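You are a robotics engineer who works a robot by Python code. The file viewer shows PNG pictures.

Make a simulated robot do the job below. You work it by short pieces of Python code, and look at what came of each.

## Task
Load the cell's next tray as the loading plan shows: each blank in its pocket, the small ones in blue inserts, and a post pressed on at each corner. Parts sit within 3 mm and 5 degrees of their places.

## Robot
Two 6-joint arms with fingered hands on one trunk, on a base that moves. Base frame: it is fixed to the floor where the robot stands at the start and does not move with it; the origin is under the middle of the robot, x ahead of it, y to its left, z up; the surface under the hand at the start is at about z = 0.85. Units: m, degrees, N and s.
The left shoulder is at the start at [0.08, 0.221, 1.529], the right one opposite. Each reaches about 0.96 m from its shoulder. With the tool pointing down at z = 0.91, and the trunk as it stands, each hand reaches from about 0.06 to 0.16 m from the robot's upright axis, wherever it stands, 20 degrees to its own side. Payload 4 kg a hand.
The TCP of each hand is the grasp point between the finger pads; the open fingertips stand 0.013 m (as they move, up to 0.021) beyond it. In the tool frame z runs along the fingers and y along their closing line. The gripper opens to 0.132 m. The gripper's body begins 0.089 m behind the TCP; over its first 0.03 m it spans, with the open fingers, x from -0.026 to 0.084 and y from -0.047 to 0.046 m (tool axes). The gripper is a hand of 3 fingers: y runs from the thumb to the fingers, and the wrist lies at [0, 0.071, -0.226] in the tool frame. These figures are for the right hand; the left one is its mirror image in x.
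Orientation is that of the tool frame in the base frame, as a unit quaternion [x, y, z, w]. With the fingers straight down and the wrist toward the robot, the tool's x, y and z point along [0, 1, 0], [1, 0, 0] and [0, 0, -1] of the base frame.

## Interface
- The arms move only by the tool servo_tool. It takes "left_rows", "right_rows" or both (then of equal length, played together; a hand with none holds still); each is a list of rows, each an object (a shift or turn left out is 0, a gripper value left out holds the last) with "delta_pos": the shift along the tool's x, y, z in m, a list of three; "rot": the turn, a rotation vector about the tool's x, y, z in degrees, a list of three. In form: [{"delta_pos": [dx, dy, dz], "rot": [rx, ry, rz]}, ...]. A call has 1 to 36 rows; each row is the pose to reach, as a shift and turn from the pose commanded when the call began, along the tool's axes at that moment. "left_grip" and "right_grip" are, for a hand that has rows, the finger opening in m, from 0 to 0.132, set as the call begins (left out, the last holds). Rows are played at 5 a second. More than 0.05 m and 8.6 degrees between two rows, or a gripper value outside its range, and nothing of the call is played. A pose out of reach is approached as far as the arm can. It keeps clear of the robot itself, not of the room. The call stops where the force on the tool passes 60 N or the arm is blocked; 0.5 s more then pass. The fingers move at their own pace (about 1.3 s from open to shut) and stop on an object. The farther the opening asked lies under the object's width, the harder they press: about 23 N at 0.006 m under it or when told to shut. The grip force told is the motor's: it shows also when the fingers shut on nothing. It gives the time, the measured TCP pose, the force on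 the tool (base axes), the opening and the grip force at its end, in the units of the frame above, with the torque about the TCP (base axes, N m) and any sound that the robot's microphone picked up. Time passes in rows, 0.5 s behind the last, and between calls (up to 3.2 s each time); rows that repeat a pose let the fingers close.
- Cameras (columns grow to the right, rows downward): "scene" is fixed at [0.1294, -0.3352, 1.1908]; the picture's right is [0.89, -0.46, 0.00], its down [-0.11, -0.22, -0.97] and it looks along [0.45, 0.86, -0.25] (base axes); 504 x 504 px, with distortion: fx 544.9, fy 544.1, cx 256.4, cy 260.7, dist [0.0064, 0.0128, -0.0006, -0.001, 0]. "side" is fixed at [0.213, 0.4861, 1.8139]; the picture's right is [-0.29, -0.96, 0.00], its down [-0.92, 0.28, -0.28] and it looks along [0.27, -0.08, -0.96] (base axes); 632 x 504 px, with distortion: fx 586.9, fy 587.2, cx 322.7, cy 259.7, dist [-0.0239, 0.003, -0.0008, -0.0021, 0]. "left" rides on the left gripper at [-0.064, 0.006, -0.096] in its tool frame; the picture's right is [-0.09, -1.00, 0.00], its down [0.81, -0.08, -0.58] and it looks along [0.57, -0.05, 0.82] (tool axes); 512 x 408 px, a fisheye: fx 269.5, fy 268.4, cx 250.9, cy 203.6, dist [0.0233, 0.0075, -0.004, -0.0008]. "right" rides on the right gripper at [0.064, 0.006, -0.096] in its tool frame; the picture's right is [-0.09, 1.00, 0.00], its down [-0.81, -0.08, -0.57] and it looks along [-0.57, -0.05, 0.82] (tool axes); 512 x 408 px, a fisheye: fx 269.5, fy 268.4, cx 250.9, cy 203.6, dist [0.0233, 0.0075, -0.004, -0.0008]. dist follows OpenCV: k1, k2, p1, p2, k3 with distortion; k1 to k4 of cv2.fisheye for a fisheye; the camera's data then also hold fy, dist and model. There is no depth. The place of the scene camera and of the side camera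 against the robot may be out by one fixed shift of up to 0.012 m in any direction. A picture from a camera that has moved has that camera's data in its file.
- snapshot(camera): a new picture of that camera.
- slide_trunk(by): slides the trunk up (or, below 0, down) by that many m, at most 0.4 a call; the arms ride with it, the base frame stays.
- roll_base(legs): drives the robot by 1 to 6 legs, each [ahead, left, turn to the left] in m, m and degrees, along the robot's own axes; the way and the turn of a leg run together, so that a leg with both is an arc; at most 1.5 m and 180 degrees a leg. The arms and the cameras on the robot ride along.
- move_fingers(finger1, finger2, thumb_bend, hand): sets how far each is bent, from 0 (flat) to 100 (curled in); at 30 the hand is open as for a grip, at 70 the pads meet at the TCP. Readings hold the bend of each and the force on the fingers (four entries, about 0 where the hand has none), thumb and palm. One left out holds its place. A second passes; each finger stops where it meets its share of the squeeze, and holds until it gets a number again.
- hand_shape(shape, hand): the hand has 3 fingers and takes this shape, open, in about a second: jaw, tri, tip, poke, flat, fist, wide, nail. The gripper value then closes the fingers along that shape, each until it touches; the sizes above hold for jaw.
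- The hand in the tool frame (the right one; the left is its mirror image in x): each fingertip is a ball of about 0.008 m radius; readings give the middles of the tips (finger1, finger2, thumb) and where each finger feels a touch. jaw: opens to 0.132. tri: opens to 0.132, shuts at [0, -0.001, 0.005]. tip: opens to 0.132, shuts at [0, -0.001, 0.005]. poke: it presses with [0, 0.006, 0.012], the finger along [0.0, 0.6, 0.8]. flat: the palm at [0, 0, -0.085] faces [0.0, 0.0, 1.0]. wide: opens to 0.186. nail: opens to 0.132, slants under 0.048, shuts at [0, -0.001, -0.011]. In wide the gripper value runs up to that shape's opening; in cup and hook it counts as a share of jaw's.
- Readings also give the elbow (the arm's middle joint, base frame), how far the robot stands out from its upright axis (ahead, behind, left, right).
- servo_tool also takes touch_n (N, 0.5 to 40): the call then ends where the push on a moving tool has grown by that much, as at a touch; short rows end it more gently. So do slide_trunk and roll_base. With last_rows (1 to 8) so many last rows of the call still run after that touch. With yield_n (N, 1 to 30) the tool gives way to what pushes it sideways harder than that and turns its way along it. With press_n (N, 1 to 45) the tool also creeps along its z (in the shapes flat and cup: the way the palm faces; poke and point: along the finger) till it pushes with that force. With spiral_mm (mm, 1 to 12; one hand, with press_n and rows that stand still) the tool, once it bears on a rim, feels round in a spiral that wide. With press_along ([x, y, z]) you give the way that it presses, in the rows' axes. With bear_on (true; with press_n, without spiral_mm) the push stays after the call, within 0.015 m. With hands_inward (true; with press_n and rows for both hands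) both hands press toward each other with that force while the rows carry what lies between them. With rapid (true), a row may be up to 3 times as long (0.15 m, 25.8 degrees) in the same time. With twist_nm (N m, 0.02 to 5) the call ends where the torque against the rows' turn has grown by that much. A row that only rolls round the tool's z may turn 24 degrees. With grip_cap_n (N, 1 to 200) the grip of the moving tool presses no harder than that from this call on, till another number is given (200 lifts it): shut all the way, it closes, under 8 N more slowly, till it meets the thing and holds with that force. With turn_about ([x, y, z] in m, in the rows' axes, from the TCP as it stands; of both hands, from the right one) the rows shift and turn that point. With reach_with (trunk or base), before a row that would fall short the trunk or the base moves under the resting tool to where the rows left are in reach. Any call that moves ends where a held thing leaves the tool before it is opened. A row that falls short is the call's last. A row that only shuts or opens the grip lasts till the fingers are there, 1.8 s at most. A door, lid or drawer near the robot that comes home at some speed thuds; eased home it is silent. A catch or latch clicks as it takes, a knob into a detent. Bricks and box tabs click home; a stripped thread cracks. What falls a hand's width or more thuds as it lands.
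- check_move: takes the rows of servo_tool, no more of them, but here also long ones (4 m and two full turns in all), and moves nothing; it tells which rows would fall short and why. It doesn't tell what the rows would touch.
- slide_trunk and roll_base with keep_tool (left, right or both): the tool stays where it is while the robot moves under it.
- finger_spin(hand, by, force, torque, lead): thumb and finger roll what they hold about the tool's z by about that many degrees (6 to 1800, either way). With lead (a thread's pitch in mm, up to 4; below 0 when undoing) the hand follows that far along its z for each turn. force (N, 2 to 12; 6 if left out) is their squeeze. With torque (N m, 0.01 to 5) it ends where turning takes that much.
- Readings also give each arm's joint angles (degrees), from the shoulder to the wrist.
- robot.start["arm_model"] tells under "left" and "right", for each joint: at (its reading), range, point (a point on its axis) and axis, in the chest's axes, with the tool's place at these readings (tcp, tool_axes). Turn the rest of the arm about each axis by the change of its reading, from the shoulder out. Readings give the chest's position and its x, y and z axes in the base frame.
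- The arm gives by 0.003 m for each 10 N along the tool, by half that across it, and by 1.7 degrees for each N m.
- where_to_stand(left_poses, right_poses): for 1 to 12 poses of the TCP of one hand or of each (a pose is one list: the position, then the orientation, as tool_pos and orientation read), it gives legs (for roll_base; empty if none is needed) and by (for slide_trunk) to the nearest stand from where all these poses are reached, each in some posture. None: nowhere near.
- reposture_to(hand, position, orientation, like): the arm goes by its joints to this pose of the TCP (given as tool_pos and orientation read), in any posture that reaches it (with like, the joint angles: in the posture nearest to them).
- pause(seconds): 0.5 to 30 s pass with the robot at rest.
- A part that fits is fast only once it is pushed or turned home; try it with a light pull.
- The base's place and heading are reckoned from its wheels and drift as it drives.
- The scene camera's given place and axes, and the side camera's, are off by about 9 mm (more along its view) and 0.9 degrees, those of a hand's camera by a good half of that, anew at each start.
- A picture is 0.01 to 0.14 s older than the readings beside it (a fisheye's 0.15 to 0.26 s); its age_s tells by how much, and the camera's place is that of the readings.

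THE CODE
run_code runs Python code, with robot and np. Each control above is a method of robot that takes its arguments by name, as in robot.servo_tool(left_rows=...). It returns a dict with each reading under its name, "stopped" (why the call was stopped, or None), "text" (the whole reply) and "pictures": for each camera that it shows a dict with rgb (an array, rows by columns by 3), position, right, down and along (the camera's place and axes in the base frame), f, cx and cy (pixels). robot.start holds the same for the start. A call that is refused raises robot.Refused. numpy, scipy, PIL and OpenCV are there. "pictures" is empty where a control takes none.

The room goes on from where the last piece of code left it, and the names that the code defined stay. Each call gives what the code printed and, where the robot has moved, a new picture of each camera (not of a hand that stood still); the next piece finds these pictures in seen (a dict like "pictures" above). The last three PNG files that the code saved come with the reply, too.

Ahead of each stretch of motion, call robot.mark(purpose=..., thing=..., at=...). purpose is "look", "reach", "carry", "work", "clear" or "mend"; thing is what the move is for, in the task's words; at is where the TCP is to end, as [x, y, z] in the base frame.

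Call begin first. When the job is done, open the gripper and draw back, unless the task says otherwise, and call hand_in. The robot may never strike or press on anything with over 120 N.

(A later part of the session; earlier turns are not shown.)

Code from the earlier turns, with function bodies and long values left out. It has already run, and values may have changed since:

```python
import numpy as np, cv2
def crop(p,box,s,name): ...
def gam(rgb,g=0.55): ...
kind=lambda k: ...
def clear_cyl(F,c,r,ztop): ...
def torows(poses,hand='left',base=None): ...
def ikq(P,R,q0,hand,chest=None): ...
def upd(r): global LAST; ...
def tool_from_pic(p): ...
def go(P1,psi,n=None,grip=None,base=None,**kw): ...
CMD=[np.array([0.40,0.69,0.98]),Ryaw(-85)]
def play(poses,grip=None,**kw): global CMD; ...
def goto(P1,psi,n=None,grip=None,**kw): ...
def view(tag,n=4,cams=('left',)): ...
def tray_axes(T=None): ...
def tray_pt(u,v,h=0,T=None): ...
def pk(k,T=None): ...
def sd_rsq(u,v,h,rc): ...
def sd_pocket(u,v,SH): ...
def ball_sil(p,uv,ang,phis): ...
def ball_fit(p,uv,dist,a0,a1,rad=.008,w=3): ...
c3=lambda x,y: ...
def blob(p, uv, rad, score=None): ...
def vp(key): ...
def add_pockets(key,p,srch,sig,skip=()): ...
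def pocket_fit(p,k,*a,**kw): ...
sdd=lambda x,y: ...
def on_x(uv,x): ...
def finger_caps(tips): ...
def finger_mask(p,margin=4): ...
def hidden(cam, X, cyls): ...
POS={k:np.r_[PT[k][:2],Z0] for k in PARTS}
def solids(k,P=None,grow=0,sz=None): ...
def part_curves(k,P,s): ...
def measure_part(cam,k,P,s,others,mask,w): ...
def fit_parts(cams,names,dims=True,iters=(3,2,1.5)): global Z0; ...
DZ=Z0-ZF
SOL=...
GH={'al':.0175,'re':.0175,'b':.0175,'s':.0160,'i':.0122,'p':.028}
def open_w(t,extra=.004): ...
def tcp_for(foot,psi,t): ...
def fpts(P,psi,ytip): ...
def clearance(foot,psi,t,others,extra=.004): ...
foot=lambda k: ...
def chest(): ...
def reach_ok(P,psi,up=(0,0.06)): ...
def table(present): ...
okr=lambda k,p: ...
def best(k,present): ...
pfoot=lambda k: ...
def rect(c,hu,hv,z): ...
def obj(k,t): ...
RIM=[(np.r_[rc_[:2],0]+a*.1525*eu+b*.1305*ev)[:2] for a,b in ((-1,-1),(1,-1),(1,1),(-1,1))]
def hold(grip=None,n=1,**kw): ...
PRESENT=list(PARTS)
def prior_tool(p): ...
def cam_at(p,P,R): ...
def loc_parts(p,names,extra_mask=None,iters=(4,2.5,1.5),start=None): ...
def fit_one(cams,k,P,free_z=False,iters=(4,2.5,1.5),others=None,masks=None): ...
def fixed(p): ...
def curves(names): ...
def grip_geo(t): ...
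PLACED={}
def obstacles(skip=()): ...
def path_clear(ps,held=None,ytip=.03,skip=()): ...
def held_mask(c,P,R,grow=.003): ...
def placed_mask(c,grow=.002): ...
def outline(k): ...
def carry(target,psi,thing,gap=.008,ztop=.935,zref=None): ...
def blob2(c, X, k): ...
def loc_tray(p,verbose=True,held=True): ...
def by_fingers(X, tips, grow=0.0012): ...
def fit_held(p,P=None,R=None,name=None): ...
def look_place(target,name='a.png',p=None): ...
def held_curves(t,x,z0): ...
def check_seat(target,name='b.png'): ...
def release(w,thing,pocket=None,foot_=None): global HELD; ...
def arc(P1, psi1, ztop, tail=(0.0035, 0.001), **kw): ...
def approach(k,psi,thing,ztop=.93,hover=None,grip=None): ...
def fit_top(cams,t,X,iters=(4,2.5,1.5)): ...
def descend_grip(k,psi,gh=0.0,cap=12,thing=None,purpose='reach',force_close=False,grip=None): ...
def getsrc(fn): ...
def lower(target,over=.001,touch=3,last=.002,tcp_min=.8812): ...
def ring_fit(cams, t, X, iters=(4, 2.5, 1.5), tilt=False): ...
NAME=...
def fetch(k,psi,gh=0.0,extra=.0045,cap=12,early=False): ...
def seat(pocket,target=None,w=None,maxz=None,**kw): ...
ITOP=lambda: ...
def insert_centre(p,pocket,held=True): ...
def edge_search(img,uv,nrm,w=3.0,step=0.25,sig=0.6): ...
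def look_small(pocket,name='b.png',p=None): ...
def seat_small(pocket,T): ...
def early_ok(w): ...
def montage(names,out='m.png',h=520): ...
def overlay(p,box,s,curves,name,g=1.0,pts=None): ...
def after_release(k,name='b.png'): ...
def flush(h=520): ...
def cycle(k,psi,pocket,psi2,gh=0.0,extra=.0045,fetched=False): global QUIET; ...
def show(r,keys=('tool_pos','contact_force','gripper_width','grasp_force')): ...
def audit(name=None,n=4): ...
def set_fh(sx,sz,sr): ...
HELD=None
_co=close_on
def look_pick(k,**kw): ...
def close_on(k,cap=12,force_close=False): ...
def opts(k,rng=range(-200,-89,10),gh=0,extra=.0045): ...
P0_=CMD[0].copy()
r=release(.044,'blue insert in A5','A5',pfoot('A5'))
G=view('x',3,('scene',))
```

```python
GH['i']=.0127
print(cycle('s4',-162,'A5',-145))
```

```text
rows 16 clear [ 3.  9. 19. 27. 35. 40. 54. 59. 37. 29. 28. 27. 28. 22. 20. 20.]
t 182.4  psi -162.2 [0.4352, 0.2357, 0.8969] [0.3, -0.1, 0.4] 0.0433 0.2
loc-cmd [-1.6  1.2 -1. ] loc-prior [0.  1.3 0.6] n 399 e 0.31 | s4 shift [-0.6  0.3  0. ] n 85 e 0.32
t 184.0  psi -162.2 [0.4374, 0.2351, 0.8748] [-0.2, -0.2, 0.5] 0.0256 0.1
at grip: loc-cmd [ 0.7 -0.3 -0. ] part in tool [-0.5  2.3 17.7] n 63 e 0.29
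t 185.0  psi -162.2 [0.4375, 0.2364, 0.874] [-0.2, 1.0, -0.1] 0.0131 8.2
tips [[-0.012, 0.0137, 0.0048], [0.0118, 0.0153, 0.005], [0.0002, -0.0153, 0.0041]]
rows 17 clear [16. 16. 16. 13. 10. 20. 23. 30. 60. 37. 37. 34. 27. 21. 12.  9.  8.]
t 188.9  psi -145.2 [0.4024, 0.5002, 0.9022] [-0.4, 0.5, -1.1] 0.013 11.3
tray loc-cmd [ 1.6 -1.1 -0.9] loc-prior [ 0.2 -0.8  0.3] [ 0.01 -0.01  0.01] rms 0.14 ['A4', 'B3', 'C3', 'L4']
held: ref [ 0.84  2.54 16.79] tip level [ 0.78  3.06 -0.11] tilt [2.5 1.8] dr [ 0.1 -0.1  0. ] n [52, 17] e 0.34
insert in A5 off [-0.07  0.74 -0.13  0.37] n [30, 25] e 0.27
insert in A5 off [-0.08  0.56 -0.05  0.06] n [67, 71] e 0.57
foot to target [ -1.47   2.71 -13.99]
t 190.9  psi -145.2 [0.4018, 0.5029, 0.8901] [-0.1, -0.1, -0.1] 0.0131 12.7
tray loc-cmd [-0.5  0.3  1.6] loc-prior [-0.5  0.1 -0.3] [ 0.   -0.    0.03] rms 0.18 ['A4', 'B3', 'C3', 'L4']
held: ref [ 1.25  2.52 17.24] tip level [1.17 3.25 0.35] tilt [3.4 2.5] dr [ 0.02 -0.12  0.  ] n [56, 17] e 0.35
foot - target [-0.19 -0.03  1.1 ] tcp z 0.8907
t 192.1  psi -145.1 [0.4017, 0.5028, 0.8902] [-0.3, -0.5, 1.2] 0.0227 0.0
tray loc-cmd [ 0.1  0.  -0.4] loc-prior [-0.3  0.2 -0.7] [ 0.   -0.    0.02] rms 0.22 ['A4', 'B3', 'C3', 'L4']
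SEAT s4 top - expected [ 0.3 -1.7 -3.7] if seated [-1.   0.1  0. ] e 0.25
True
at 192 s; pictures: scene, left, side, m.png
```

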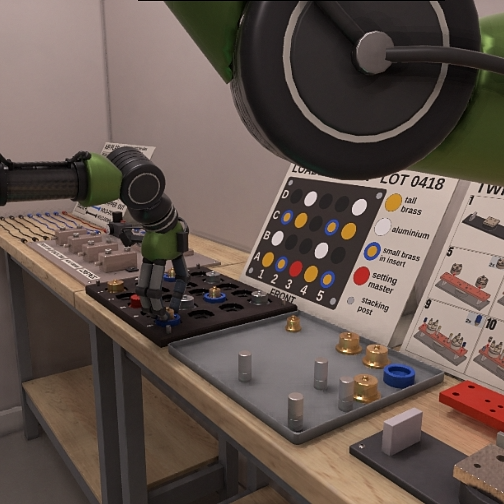

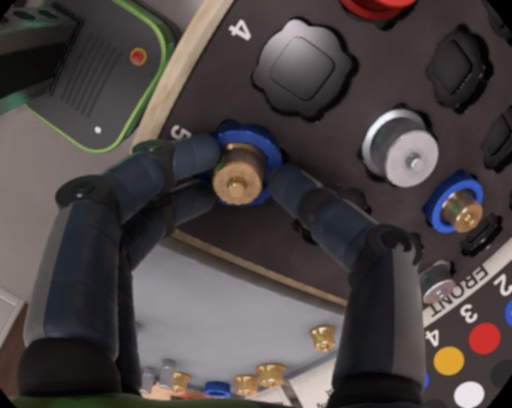

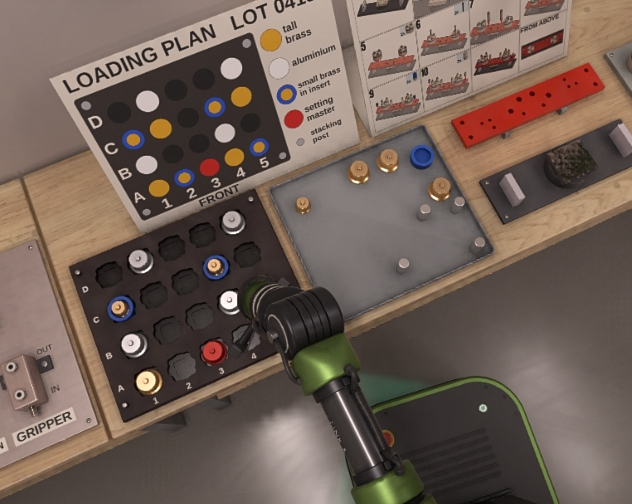

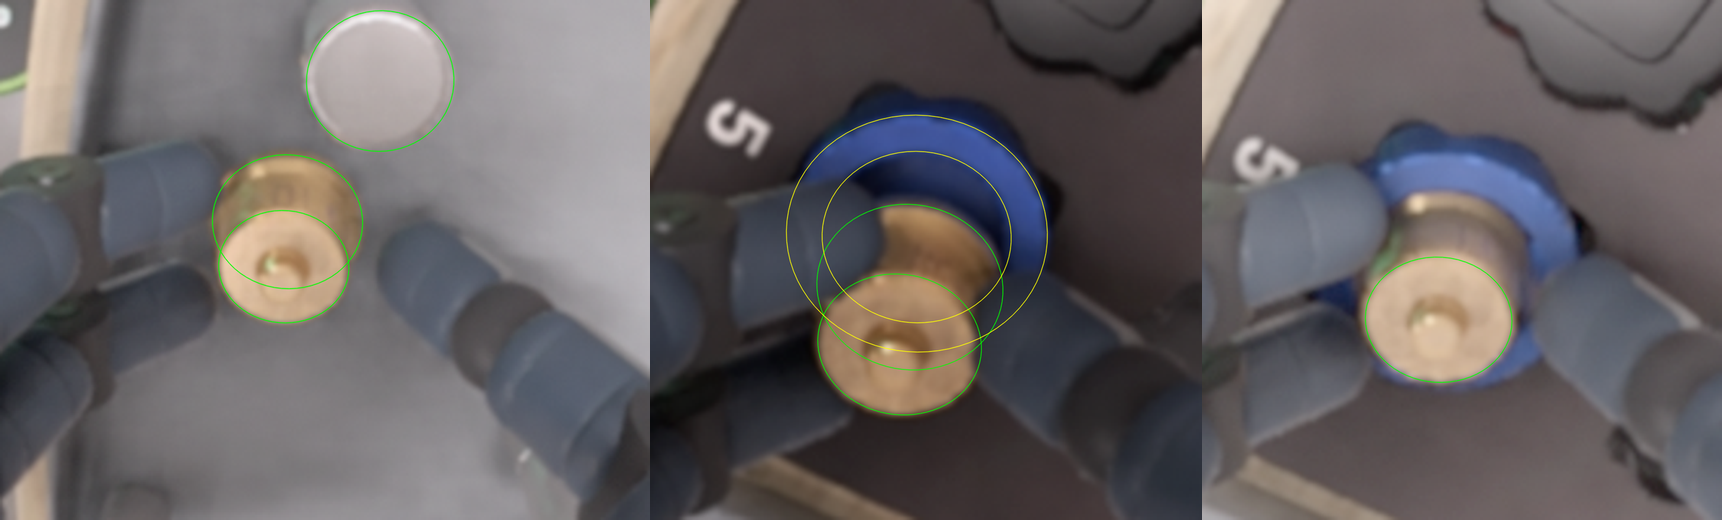

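```python
def clearance(foot,psi,t,others,extra=.004,why=False):
    F=fpts(tcp_for(foot,psi,t),psi,grip_geo(t)[1]+extra)
    c=min([clear_cyl(F,P,r,P[2]+h) for tt,P in others for r,h in SOL[tt]]+[.03]); cr=1
    for a,b in zip(RIM,RIM[1:]+RIM[:1]):
        u=np.clip((F[:,:2]-a)@(b-a)/((b-a)@(b-a)),0,1); d=np.linalg.norm(F[:,:2]-a-u[:,None]*(b-a),axis=1)
        cr=min(cr,(np.hypot(np.maximum(d-.0015,0),np.maximum(F[:,2]-.8648,0))-F[:,3]).min())
    return (c,cr) if why else min(c,cr)
def opts(k,rng=range(-200,-89,10),gh=0,extra=.0045,without=()):
    oth=[(kind(j),foot(j)) for j in PRESENT if j!=k and j not in without]
    print(k,' '.join(f"{p}:{c*1000:.0f}/{cr*1000:.0f}/r{reach_ok(tcp_for(foot(k),p,kind(k)),p,(0,.05)):.0f}" for p in rng for c,cr in [clearance(foot(k)+[0,0,gh],p,kind(k),oth,extra,True)]))
opts('i3',range(-200,-139,5)); opts('i3',range(-200,-139,5),without=('b4',)); opts('b3'); opts('b2'); opts('s2')
opts('b4',range(-210,-9,10),without=('i3','b3','b2','s2')); opts('b4',range(-130,-69,5),gh=.0012,extra=.0025,without=('i3','b3','b2','s2'))
```

```text
i3 -200:3/6/r-2 -195:1/9/r6 -190:-0/11/r13 -185:-0/10/r20 -180:0/9/r27 -175:2/9/r30 -170:3/9/r29 -165:1/8/r27 -160:-0/5/r25 -155:-1/3/r23 -150:-0/1/r21 -145:1/-1/r18 -140:3/-3/r14
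i3 -200:26/6/r-2 -195:28/9/r6 -190:30/11/r13 -185:30/10/r20 -180:30/9/r27 -175:30/9/r30 -170:30/9/r29 -165:28/8/r27 -160:25/5/r25 -155:22/3/r23 -150:19/1/r21 -145:17/-1/r18 -140:14/-3/r14
b3 -200:16/3/r-11 -190:20/2/r4 -180:21/1/r18 -170:17/1/r31 -160:12/1/r33 -150:8/2/r30 -140:5/4/r26 -130:3/6/r20 -120:3/9/r13 -110:4/13/r1 -100:3/17/r-99 -90:1/18/r-99
b2 -200:26/2/r-20 -190:30/1/r-4 -180:30/0/r10 -170:25/0/r24 -160:21/0/r36 -150:17/1/r39 -140:12/2/r36 -130:7/4/r32 -120:3/7/r27 -110:0/11/r22 -100:-0/15/r15 -90:1/16/r6
s2 -200:30/15/r-37 -190:30/15/r-22 -180:30/14/r-6 -170:30/14/r8 -160:30/14/r21 -150:30/15/r34 -140:30/17/r45 -130:30/17/r43 -120:30/14/r37 -110:30/12/r32 -100:30/11/r26 -90:30/10/r20
b4 -210:-1/6/r-11 -200:-2/10/r3 -190:-9/14/r17 -180:-14/15/r30 -170:-11/11/r42 -160:-6/7/r44 -150:-12/4/r40 -140:-14/2/r35 -130:-8/1/r29 -120:-1/-0/r24 -110:5/-0/r19 -100:10/-0/r14 -90:15/0/r10 -80:11/1/r3 -70:5/0/r-99 -60:-1/-0/r-99 -50:-2/-0/r-99 -40:0/0/r-99 -30:6/1/r-99 -20:10/2/r-99 -10:3/5/r-99
b4 -130:-8/2/r29 -125:-5/2/r26 -120:-2/2/r24 -115:1/2/r21 -110:4/2/r19 -105:7/2/r16 -100:10/2/r14 -95:12/2/r12 -90:14/2/r10 -85:15/3/r8 -80:12/3/r3 -75:9/2/r-8 -70:6/2/r-99
at 192 s; pictures: none, as the robot has not moved
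```

```python
opts('b4',range(-110,-89,5),gh=.0012,extra=.003)
print(cycle('b4',-100,'C2',-122,gh=.0013,extra=.0032))
```

```text
b4 -110:4/1/r19 -105:7/1/r16 -100:10/1/r14 -95:12/2/r12 -90:14/2/r10
rows 20 clear [ 5.  9. 15. 24. 36. 42. 60. 63. 49. 37. 35. 30. 25. 25. 27. 20. 15. 11. 10. 10.]
t 196.5  psi -100.0 [0.5478, 0.1656, 0.9001] [0.3, -0.2, -0.5] 0.0327 0.0
loc-cmd [-1.3  1.8 -1.9] loc-prior [-0.4  2.7 -0.7] n 304 e 0.32 | b4 shift [-0.4  0.1  0. ] n 79 e 0.38
t 198.3  psi -100.0 [0.55, 0.163, 0.8778] [0.8, 0.5, 0.3] 0.0326 0.0
at grip: loc-cmd [ 0.8  0.1 -1.5] part in tool [-0.6  1.8 20. ] n 63 e 0.37
t 199.9  psi -100.0 [0.5497, 0.1643, 0.8768] [-0.6, 0.9, -0.2] 0.0252 12.7
tips [[-0.0124, 0.0184, 0.0056], [0.0119, 0.0204, 0.0051], [0.0006, -0.0199, 0.0033]]
rows 25 clear [ 9.  9. 10. 14. 15. 16. 20. 26. 47. 48. 39. 37. 39. 46. 24. 18. 18. 18. 23. 32. 21. 15. 15. 15. 15.]
t 206.0  psi -122.0 [0.5036, 0.6824, 0.8977] [-0.6, -0.3, -2.0] 0.024 12.4
tray loc-cmd [-0.3 -2.5  1.7] loc-prior [-1.1 -0.3 -0.2] [-0.07 -0.01 -0.  ] rms 0.35 ['B2', 'B3', 'D1', 'D3', 'D4', 'LC', 'LD', 'pinD1']
held: ref [ 0.11  1.38 19.84] tip level [0.06 1.79 0.66] tilt [1.6 1.1] dr [-0.06  0.02  0.  ] n [60, 24] e 0.25
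foot to target [  0.43   2.52 -16.09]
t 208.1  psi -122.0 [0.5042, 0.6853, 0.8827] [-0.5, -0.8, 0.8] 0.024 11.6
tray loc-cmd [-0.5 -1.1  1. ] loc-prior [-1.1 -1.4  0.3] [-0.12 -0.03  0.01] rms 0.45 ['B2', 'B3', 'D1', 'D3', 'D4', 'LC', 'LD']
held: ref [ 0.3   1.4  20.13] tip level [0.23 1.81 0.96] tilt [1.5 1.9] dr [-0.02 -0.03  0.  ] n [60, 25] e 0.26
foot - target [-0.31 -1.23  0.35] tcp z 0.8828
t 209.6  psi -122.0 [0.5041, 0.6851, 0.8825] [-0.6, 0.2, 2.7] 0.0355 0.0
tray loc-cmd [ 0.3  0.3 -0.8] loc-prior [-0.8 -0.9 -0.3] [-0.09 -0.03  0.  ] rms 0.39 ['B2', 'B3', 'D3', 'D4', 'LC', 'LD']
SEAT b4 top - expected [-0.8 -1.3  0.7] if seated [-0.5 -1.5  0. ] e 0.29
True
at 210 s; pictures: scene, left, side, m.png
```

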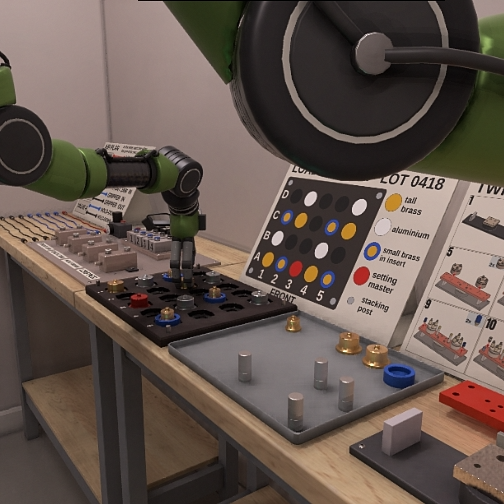

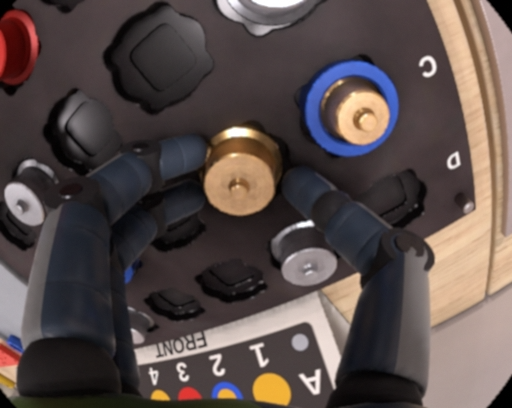

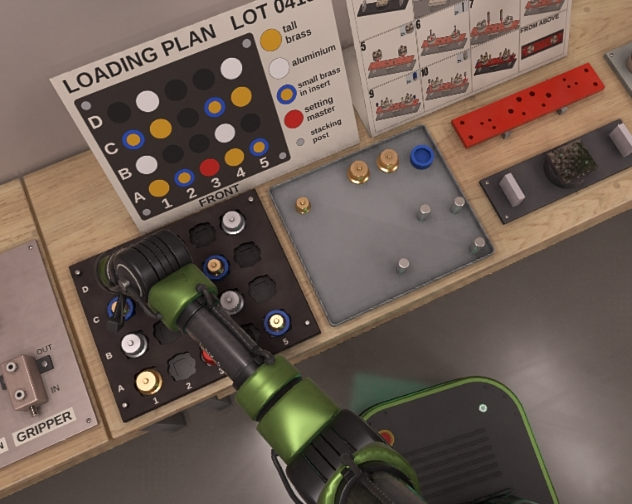

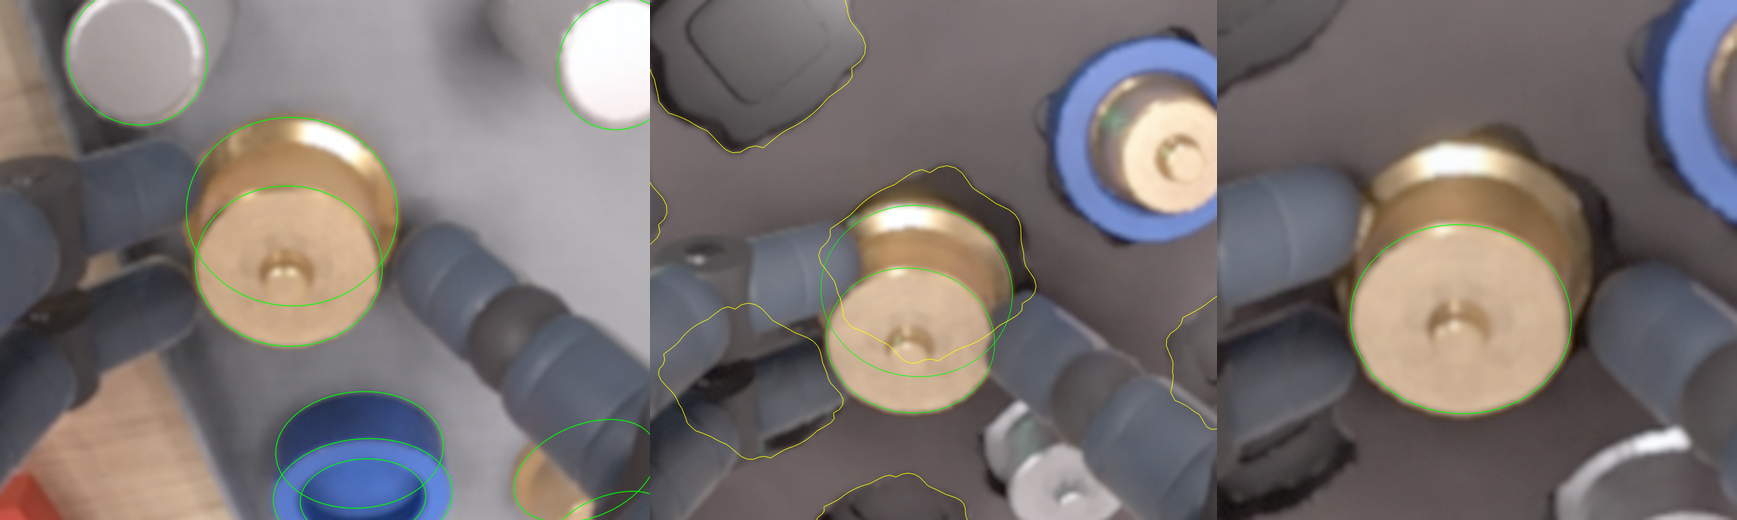

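```python
def place_opts(pocket,t,rng=range(-145,-104,5),up=0):
    oth=[(kind(j),P) for j,P in PLACED.items() if np.linalg.norm((P-pk(pocket))[:2])>.005]
    print(pocket,t,' '.join(f"{p}:{clearance(pfoot(pocket)+[0,0,up],p,t,oth,.0035,True)[0]*1000:.0f}/r{reach_ok(tcp_for(pfoot(pocket),p,t),p,(0,.05)):.0f}" for p in rng))
place_opts('A2','i',up=.005); place_opts('A2','s',up=.01); place_opts('A4','b'); place_opts('C5','b')
QUIET=True; ok=fetch('i3',-172,early=early_ok(.046)); QUIET=False; flush(); print(ok)
```

```text
A2 i -145:15/r-17 -140:12/r-9 -135:9/r-1 -130:6/r6 -125:3/r13 -120:0/r20 -115:-2/r26 -110:-4/r32 -105:-5/r38
A2 s -145:15/r-17 -140:14/r-9 -135:12/r-1 -130:11/r6 -125:10/r13 -120:9/r19 -115:8/r26 -110:8/r32 -105:8/r37
A4 b -145:10/r8 -140:8/r15 -135:6/r22 -130:4/r28 -125:2/r34 -120:1/r36 -115:0/r37 -110:-1/r38 -105:-2/r38
C5 b -145:13/r21 -140:15/r28 -135:16/r33 -130:14/r39 -125:11/r44 -120:9/r42 -115:7/r39 -110:5/r36 -105:3/r33
rows 26 clear [ 9. 10. 16. 23. 30. 27. 24. 29. 36. 34. 35. 46. 43. 39. 44. 45. 36. 36. 36. 36. 39. 31. 22. 14. 12. 11.]
t 216.0  psi -172.1 [0.6159, 0.1763, 0.8892] [-0.1, 0.7, 0.0] 0.0476 0.1
loc-cmd [-2.1  2.2  0.6] loc-prior [-1.3  2.   1.1] n 158 e 0.32 | i3 shift [ 0.2 -1.   0. ] n 127 e 0.49
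t 217.5  psi -172.1 [0.6196, 0.1746, 0.8718] [-0.1, -0.7, 0.2] 0.0476 0.1
at grip: loc-cmd [ 2.   0.5 -1.7] part in tool [ 0.4  2.6 12.9] n 111 e 0.49
t 218.8  psi -172.1 [0.6191, 0.1744, 0.8716] [-0.4, 0.1, -0.5] 0.0348 11.8
tips [[-0.012, 0.0245, 0.005], [0.0126, 0.0266, 0.0046], [0.0, -0.0253, 0.0032]]
True
at 219 s; pictures: scene, left, side, m.png
```

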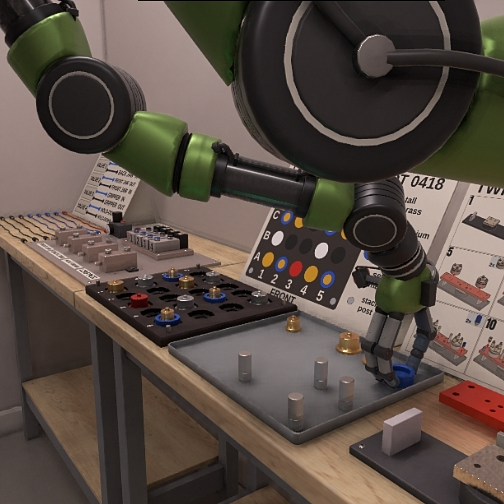

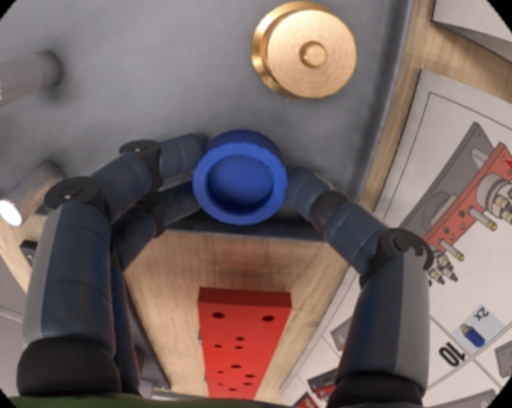

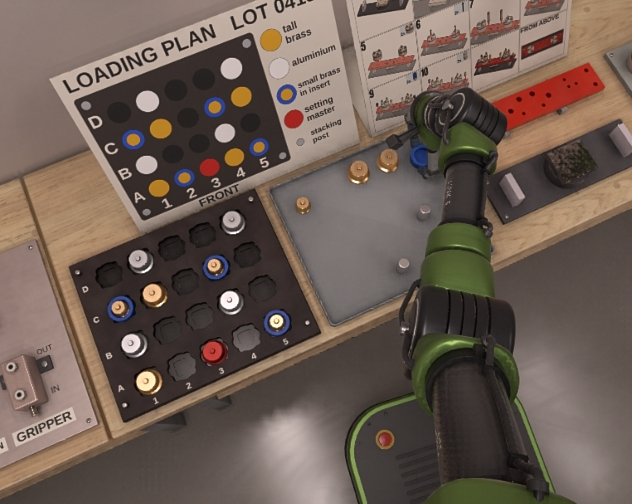

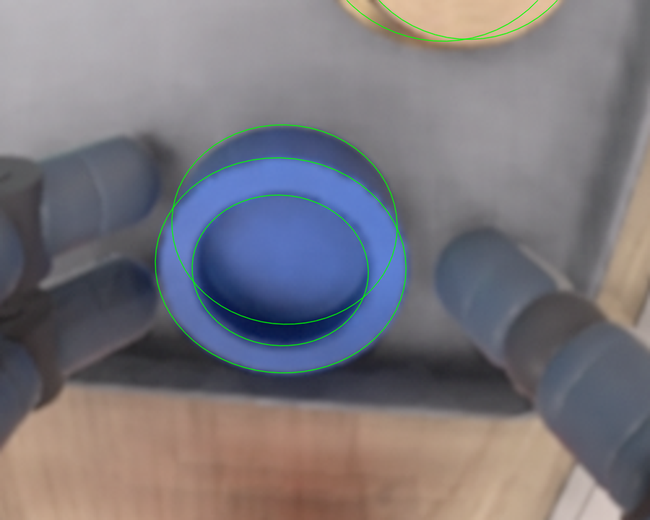

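```python
_play=play
def play(poses,grip=None,**kw):
    if len(poses)>12:
        c=robot.check_move(left_rows=torows(poses,base=tuple(CMD)))['text'].split('\n')[0]
        assert c.startswith('every row'),c
    return _play(poses,grip,**kw)
def seat(pocket,target=None,w=None,maxz=None,**kw):
    k=HELD['k']; t=kind(k); target=pfoot(pocket) if target is None else target
    if t=='i': kw['tcp_min']=.8805
    r=lower(target,**kw); d=check_seat(target,name='c.png')
    if d[2]>(.0082 if t=='i' else .004) or np.hypot(*d[:2])>.002: print('NOT SEATED'); return False
    release(w or open_w(t,.003),NAME[t]+' in '+pocket,pocket,target)
    d=after_release(k,'c.png')
    return np.hypot(*d[:2])<.0025
print(cycle('i3',-172,'A2',-130,fetched=True))
```

```text
rows 28 clear [20. 20. 20. 24. 22. 29. 36. 38. 38. 38. 43. 46. 46. 53. 47. 34. 28. 28. 30. 33. 32. 28. 23. 17. 14. 10.  9.  9.]
t 225.5  psi -130.1 [0.3785, 0.6655, 0.8897] [-0.7, 0.1, -0.7] 0.0344 11.4
tray loc-cmd [ 0.7 -1.6  0.9] loc-prior [-0.6 -0.1 -0.3] [-0.05 -0.01  0.06] rms 0.25 ['B3', 'L1', 'L2', 'LA', 'LB']
held: ref [ 0.4   1.37 13.05] tip level [0.38 1.58 0.94] tilt [1.5 0.6] dr [-0.11  0.05 -0.05] n [56, 28, 72] e 0.42
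foot to target [ -0.55   2.09 -15.01]
t 227.0  psi -130.1 [0.3769, 0.6664, 0.8817] [-0.9, -0.3, 2.4] 0.0347 12.0
tray loc-cmd [-0.3 -0.5  1.5] loc-prior [-0.4 -0.9 -0.2] [-0.06 -0.01  0.09] rms 0.27 ['B3', 'L1', 'LA', 'LB']
held: ref [ 0.38  1.4  12.98] tip level [0.37 1.57 0.87] tilt [1.2 0.5] dr [-0.11  0.05 -0.05] n [59, 26, 72] e 0.50
foot - target [-0.32 -0.5   6.66] tcp z 0.8820
t 228.4  psi -130.1 [0.3773, 0.6665, 0.8817] [1.2, 1.7, 2.2] 0.0438 0.0
tray loc-cmd [ 0.5  0.2 -0.1] loc-prior [-0.3 -0.8 -0.3] [-0.07 -0.01  0.08] rms 0.31 ['B2', 'B3', 'L1', 'LA', 'LB']
SEAT i3 top - expected [-0.2  0.2  0.1] if seated [-0.2  0.2  0. ] e 0.31
True
at 228 s; pictures: scene, left, side, m.png
```

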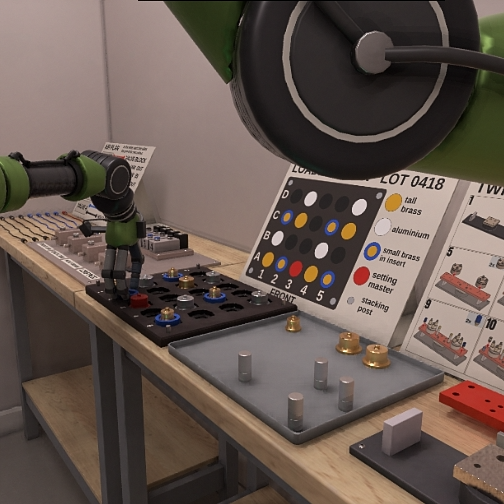

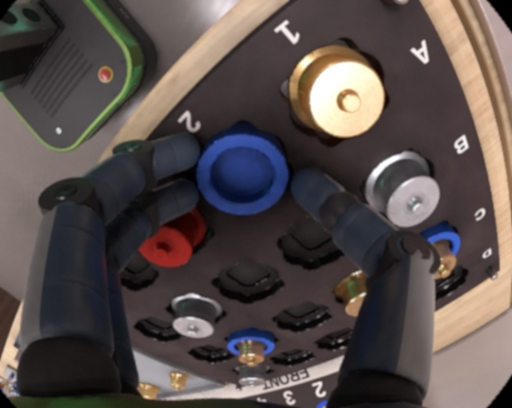

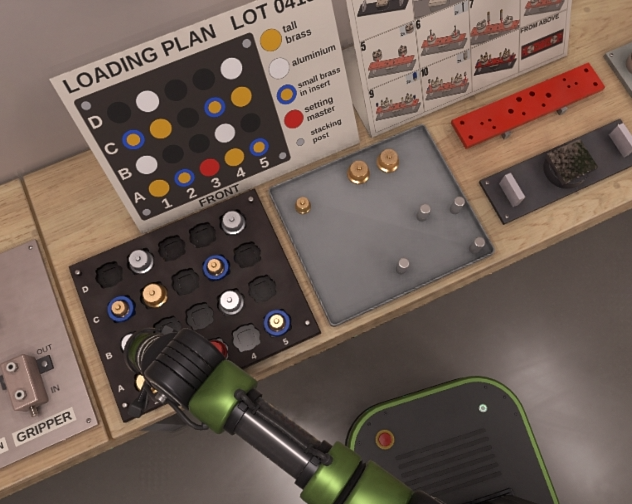

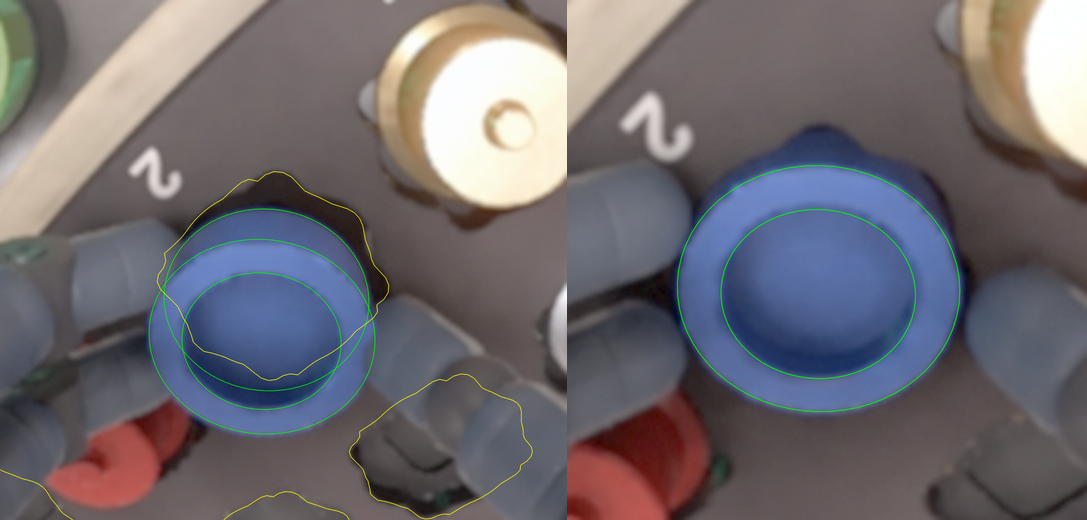

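```python
def look_pick(k,tag=None,guess=None,save=True):
    p=view(tag or 'h_'+k,3)['left']
    P,R,n,e=loc_parts(p,PRESENT,iters=(5,3,2,1.5)); c=cam_at(p,P,R); p['est']=(P,R)
    Pn,n2,e2=fit_one([c],k,POS[k] if guess is None else guess)
    print('loc-cmd',((P-CMD[0])*1000).round(1),'loc-prior',((P-prior_tool(p)[0])*1000).round(1),'n',n,'e %.2f'%e,'|',k,'shift',((Pn-POS[k])*1000).round(1),'n',n2,'e %.2f'%e2)
    old=POS[k]; POS[k]=Pn; z=CMD[0][2]; CMD[0]=P.copy(); CMD[0][2]=.6*P[2]+.4*z
    if save: overlay(c,(110,50,390,300),4,curves(PRESENT),'a.png',.7)
    return Pn-old,n2,e2
print(cycle('s2',-125,'A2',-124))
```

```text
rows 18 clear [ 3.  9. 15. 22. 26. 30. 35. 33. 29. 34. 46. 46. 42. 35. 29. 22. 21. 20.]
t 232.4  psi -125.0 [0.5894, 0.4035, 0.8974] [0.1, -0.5, -0.3] 0.043 0.1
loc-cmd [-1.8  0.1  0.9] loc-prior [-2.1  1.1  1.9] n 131 e 0.26 | s2 shift [0. 0. 0.] n 89 e 0.29
t 234.3  psi -125.0 [0.5904, 0.4037, 0.8715] [0.8, 0.7, 0.2] 0.0251 0.1
at grip: loc-cmd [-0.5  0.6 -0.8] part in tool [ 1.   2.2 16.9] n 70 e 0.27
t 235.7  psi -125.0 [0.5904, 0.4038, 0.8716] [0.5, 0.4, -0.5] 0.0137 11.8
tips [[-0.0115, 0.0146, 0.0047], [0.012, 0.0162, 0.0049], [0.0001, -0.014, 0.0021]]
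rows 19 clear [38. 44. 51. 59. 63. 58. 52. 46. 34. 29. 30. 30. 30. 27. 23. 21. 12.  9.  8.]
t 239.9  psi -124.1 [0.3779, 0.6668, 0.9006] [-0.4, 0.6, -1.1] 0.0145 12.2
tray loc-cmd [ 1.7 -0.4 -0.7] loc-prior [-0.  -0.5  0.9] [-0.03 -0.01  0.03] rms 0.26 ['B3', 'L1', 'L2', 'LA', 'LB']
held: ref [ 0.87  2.38 15.51] tip level [ 0.83  2.8  -0.59] tilt [2.3 1.5] dr [ 0.06 -0.06  0.  ] n [56, 14] e 0.33
insert in A2 off [-0.5   0.44 -0.14  0.5 ] n [31, 27] e 0.23
insert in A2 off [-0.52  0.57 -0.12  0.03] n [71, 72] e 0.61
foot to target [ -2.37   1.76 -14.69]
t 242.3 STOP stopped in row 7 (left hand): the force on the tool changed by as much psi -124.1 [0.377, 0.6685, 0.8917] [0.0, 0.3, 1.3] 0.014 11.6
tray loc-cmd [ 0.4 -0.6  1. ] loc-prior [-0.2 -1.4 -1.5] [-0.05 -0.01  0.06] rms 0.31 ['B3', 'L1', 'L2', 'LB']
held: ref [ 0.87  1.78 15.36] tip level [ 0.85  2.37 -0.74] tilt [3.3 0.5] dr [-0.09  0.03  0.  ] n [64, 18] e 0.28
foot - target [ 0.79 -0.05  2.35] tcp z 0.8901
t 243.3  psi -124.1 [0.3767, 0.6681, 0.8914] [-0.4, 0.3, 0.7] 0.0235 0.0
tray loc-cmd [-0.3 -0.6 -0.2] loc-prior [-0.2 -1.5 -1.4] [-0.06 -0.01  0.07] rms 0.26 ['B3', 'L1', 'LA', 'LB']
SEAT s2 top - expected [ 1.4 -1.8 -4. ] if seated [-0.6 -0.5  0. ] e 0.19
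True
at 243 s; pictures: scene, left, side, m.png
```

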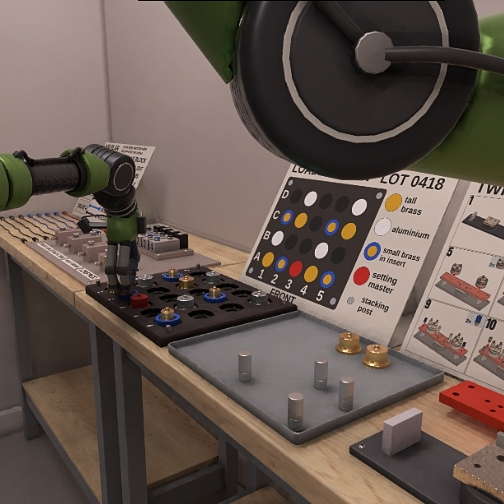

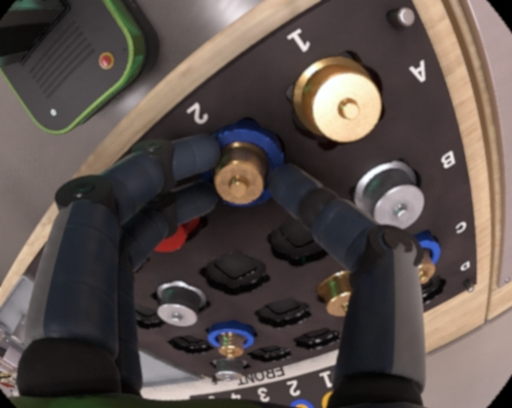

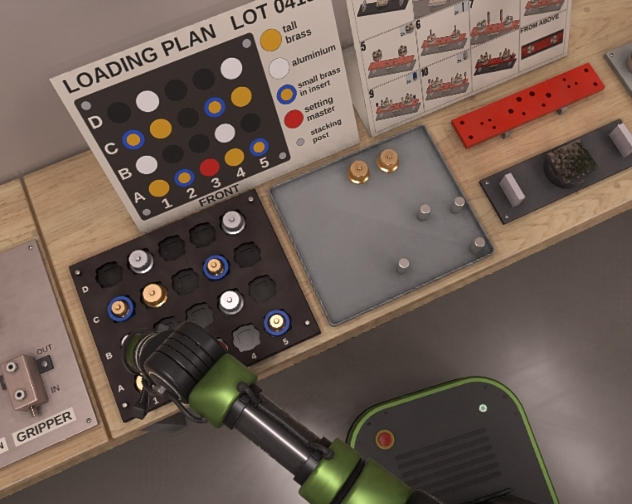

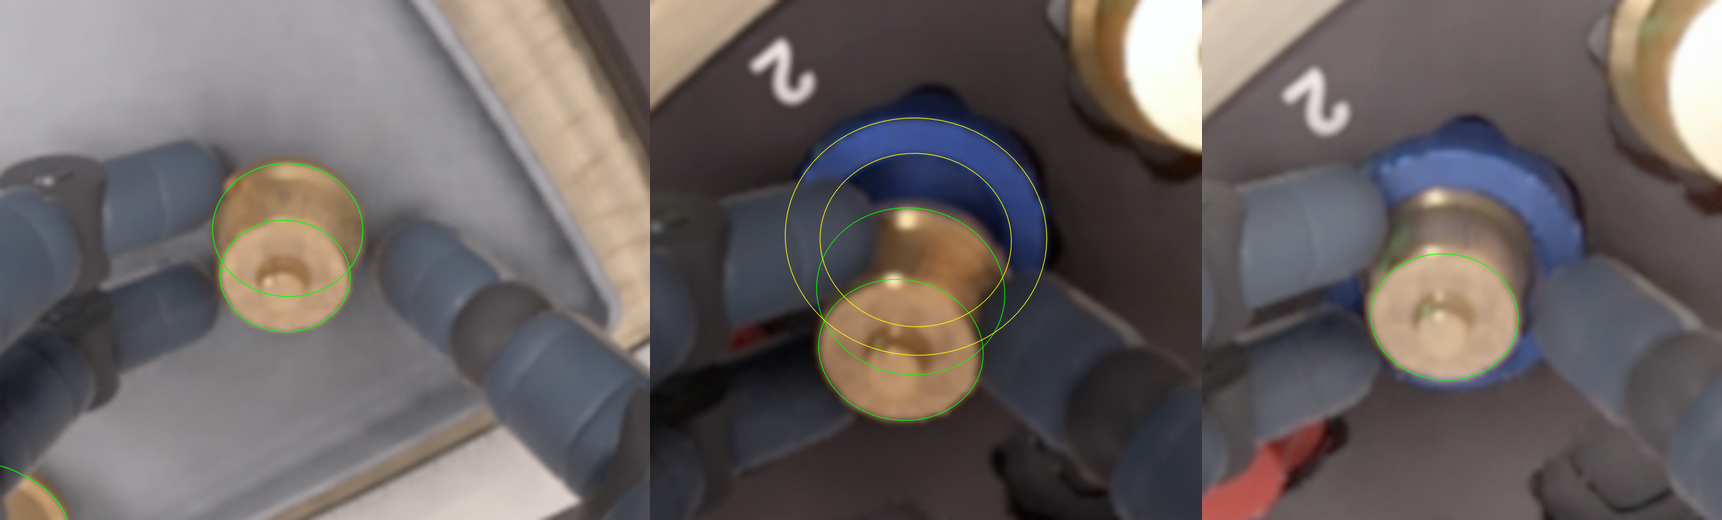

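```python
print(cycle('b2',-130,'A4',-141,gh=.0005,extra=.004))
```

```text
rows 21 clear [ 6. 10. 15. 23. 29. 32. 34. 32. 38. 51. 67. 71. 80. 68. 49. 39. 32. 25. 18. 15. 15.]
t 248.5  psi -130.2 [0.6211, 0.2936, 0.9013] [0.0, -0.7, 0.3] 0.0352 0.1
loc-cmd [ 0.1  1.7 -1.5] loc-prior [ 0.3  1.3 -1.8] n 120 e 0.28 | b2 shift [ 0. -0.  0.] n 83 e 0.31
t 250.0  psi -130.1 [0.6216, 0.2935, 0.8774] [-0.6, 0.5, 0.4] 0.0352 0.1
at grip: loc-cmd [-1.2  1.5  1.3] part in tool [ 2.   1.7 22. ] n 65 e 0.32
t 251.3  psi -130.2 [0.6206, 0.2913, 0.8782] [-1.2, 0.0, 0.6] 0.0261 8.5
tips [[-0.0114, 0.0176, 0.0053], [0.0122, 0.0212, 0.0048], [-0.0003, -0.0209, 0.0033]]
rows 19 clear [ 12.  16.  19.  26.  36.  55.  86. 102.  95.  64.  35.  21.  16.  13.  13.  14.  15.  15.  15.]
t 255.5  psi -140.9 [0.3956, 0.5544, 0.8979] [0.6, -0.3, -1.4] 0.0226 11.7
tray loc-cmd [ 1.4 -1.4 -0.1] loc-prior [-0.5  0.   0.5] [-0.03 -0.02  0.05] rms 0.13 ['B2', 'B3', 'B5', 'C3', 'C5', 'L3']
held: ref [ 2.38  0.78 20.53] tip level [ 2.33  1.43 -0.61] tilt [2.4 1.4] dr [-0.09  0.02  0.  ] n [57, 23] e 0.36
foot to target [ -3.14   2.77 -15.49]
False
at 255 s; pictures: scene, left, side, m.png
```

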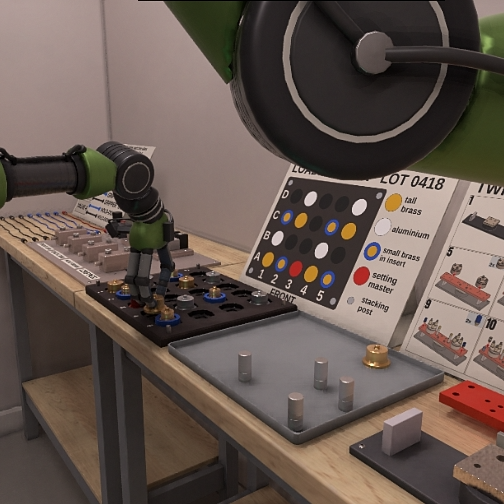

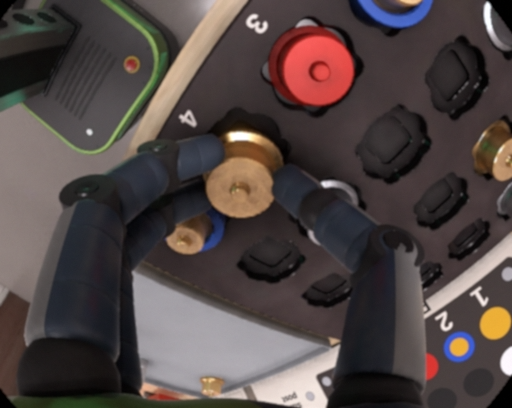

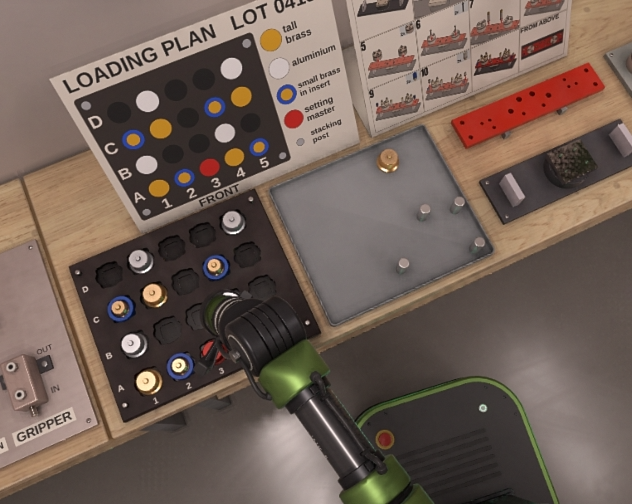

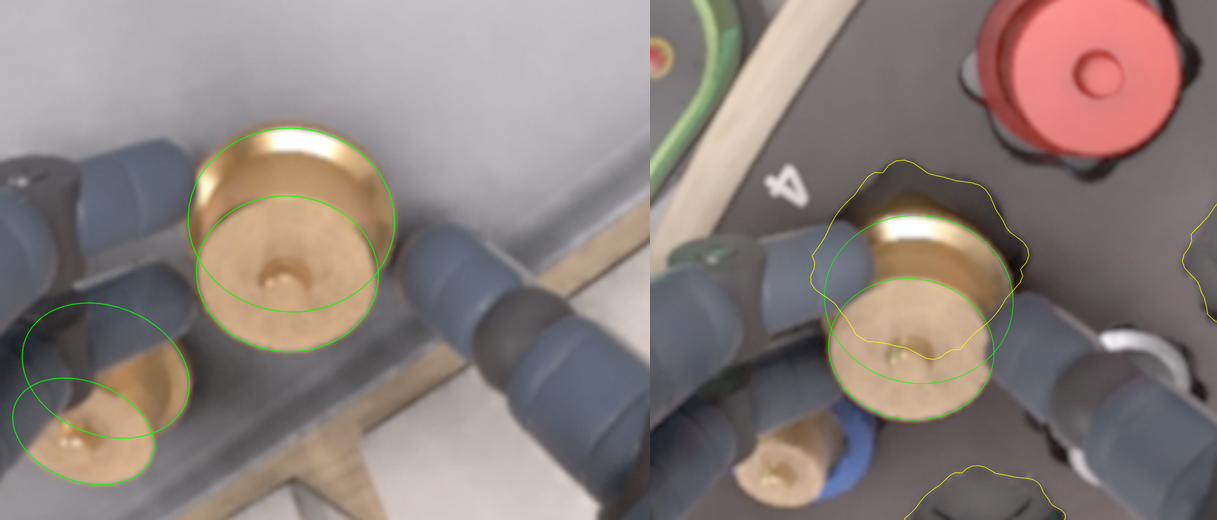

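```python
def lower(target,over=.001,touch=3,last=.002,tcp_min=.8812):
    d=np.array(target)-HELD['X']+[0,0,DZ]; tot=min(-d[2]+over,CMD[0][2]-tcp_min); zs=[]; z=0
    while z<tot-1e-6:
        rem=tot-z; st=.001 if len(zs)<(2 if np.hypot(*d[:2])>.003 else 1) else (.004 if rem>.016 else last); z=min(tot,z+st)
        if tot-z<.0006: z=tot
        zs.append(z)
    P0_=CMD[0].copy(); ps=[(P0_+[d[0],d[1],-z],CMD[1]) for i,z in enumerate(zs)]
    return play(ps,touch_n=touch)
QUIET=True; print(seat('A4',w=.034,tcp_min=.8818)); QUIET=False; flush()
```

```text
t 257.7  psi -140.9 [0.3911, 0.5583, 0.8822] [0.0, -0.4, 0.3] 0.0226 12.5
tray loc-cmd [-0.2 -0.6  1.7] loc-prior [ 0.4 -0.7  0.5] [-0.01 -0.01  0.02] rms 0.17 ['B2', 'B3', 'B5', 'C3', 'L3']
held: ref [ 2.67  0.83 20.78] tip level [ 2.57  1.38 -0.36] tilt [2.  2.4] dr [-0.01 -0.04  0.  ] n [58, 23] e 0.31
foot - target [-0.05 -0.83  0.5 ] tcp z 0.8836
t 258.8  psi -140.9 [0.3911, 0.5582, 0.8817] [-0.1, 0.7, -0.1] 0.0337 0.1
tray loc-cmd [ 0.2  0.1 -0.8] loc-prior [ 0.6 -0.5  0.1] [ 0.   -0.01  0.02] rms 0.17 ['B2', 'B3', 'B5', 'C3', 'L3']
SEAT b2 top - expected [-0.6 -0.7  0.8] if seated [-0.3 -1.1  0. ] e 0.23
True
at 259 s; pictures: scene, left, side, m.png
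```

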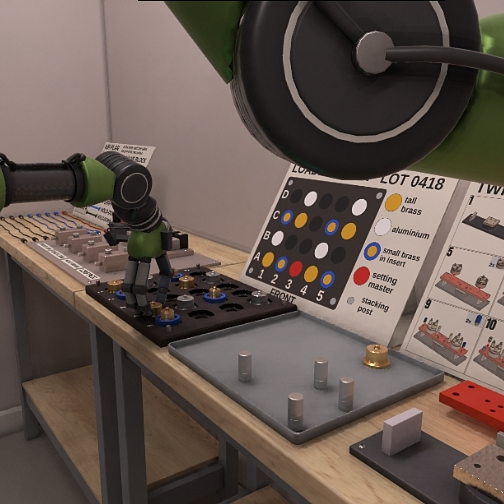

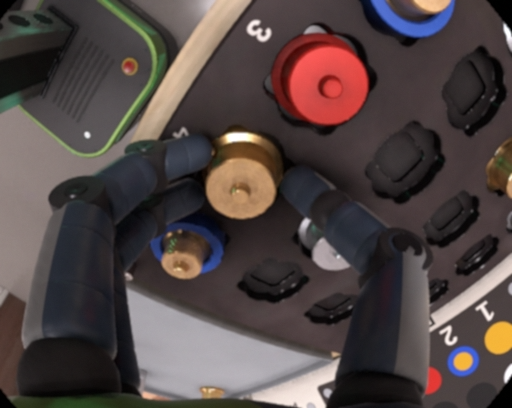

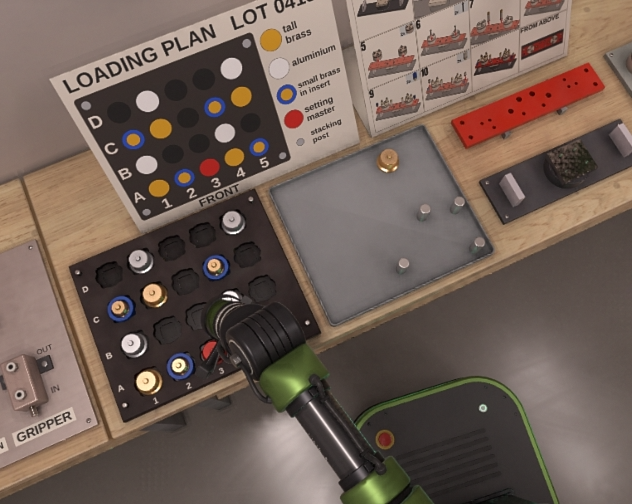

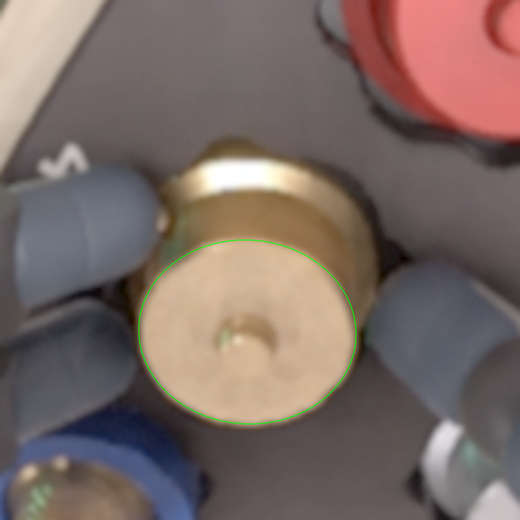

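```python
opts('b3',range(-140,-114,5))
print(cycle('b3',-128,'C5',-130))
```

```text
b3 -140:30/4/r25 -135:30/5/r23 -130:30/6/r20 -125:30/7/r17 -120:30/9/r13 -115:30/11/r8
rows 20 clear [ 2.  5. 13. 21. 20. 23. 31. 53. 78. 95. 90. 87. 70. 50. 39. 32. 25. 17. 15. 14.]
t 263.2  psi -128.2 [0.6266, 0.2361, 0.8992] [0.7, -0.5, -1.1] 0.0344 0.1
loc-cmd [-1.3  1.3 -2. ] loc-prior [-0.5  2.  -0.5] n 114 e 0.29 | b3 shift [ 0. -0.  0.] n 85 e 0.30
t 264.8  psi -128.2 [0.6278, 0.2341, 0.8773] [-0.2, 0.6, 0.4] 0.0344 0.0
at grip: loc-cmd [-1.   0.3  0.1] part in tool [ 1.1  0.9 20.2] n 78 e 0.29
t 266.2  psi -128.2 [0.6279, 0.2343, 0.8773] [0.3, 0.7, -0.1] 0.0237 9.6
tips [[-0.0112, 0.0182, 0.0049], [0.0125, 0.0202, 0.0044], [-0.0001, -0.0202, 0.0034]]
rows 18 clear [ 60.  64.  68.  72.  76.  81.  91. 106.  88.  66.  49.  35.  28.  21.  15.  15.  15.  15.]
t 270.2  psi -130.2 [0.5295, 0.5176, 0.8967] [-0.8, -0.9, -1.7] 0.0237 11.8
tray loc-cmd [ 1.3 -0.7  0.4] loc-prior [-0.8  0.6 -0.3] [ 0.01  0.02 -0.  ] rms 0.77 ['B5', 'C3', 'D3', 'D4', 'pinD5[ 2.3 -0.4]']
held: ref [ 0.92  1.3  18.13] tip level [ 0.87  1.99 -1.26] tilt [3.  1.5] dr [-0.1   0.06  0.  ] n [63, 21] e 0.33
foot to target [ -1.8    1.14 -16.65]
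t 273.3 STOP stopped in row 8 (left hand): the force on the tool changed by as much psi -130.2 [0.5279, 0.5187, 0.8812] [0.1, -0.9, -0.7] 0.0242 12.0
tray loc-cmd [ 0.5 -0.5  0.4] loc-prior [-0.8  0.5 -0.1] [ 0.01 -0.01 -0.06] rms 0.31 ['B5', 'C3', 'D3', 'D4']
held: ref [ 1.15  1.35 18.33] tip level [ 1.07  1.85 -1.07] tilt [2.2 2.5] dr [-0.01 -0.01  0.  ] n [58, 22] e 0.30
foot - target [ 0.66 -0.74  1.51] tcp z 0.8822
t 274.6  psi -130.2 [0.5277, 0.5186, 0.8817] [-0.7, 0.8, 0.5] 0.0336 0.1
tray loc-cmd [-0.5 -0.5  0.3] loc-prior [-0.8  0.4  0.7] [ 0.02 -0.01 -0.03] rms 0.33 ['B5', 'C3', 'D3', 'D4']
SEAT b3 top - expected [-0.3 -1.1  0.7] if seated [ 0.1 -1.4  0. ] e 0.24
True
at 275 s; pictures: scene, left, side, m.png
```

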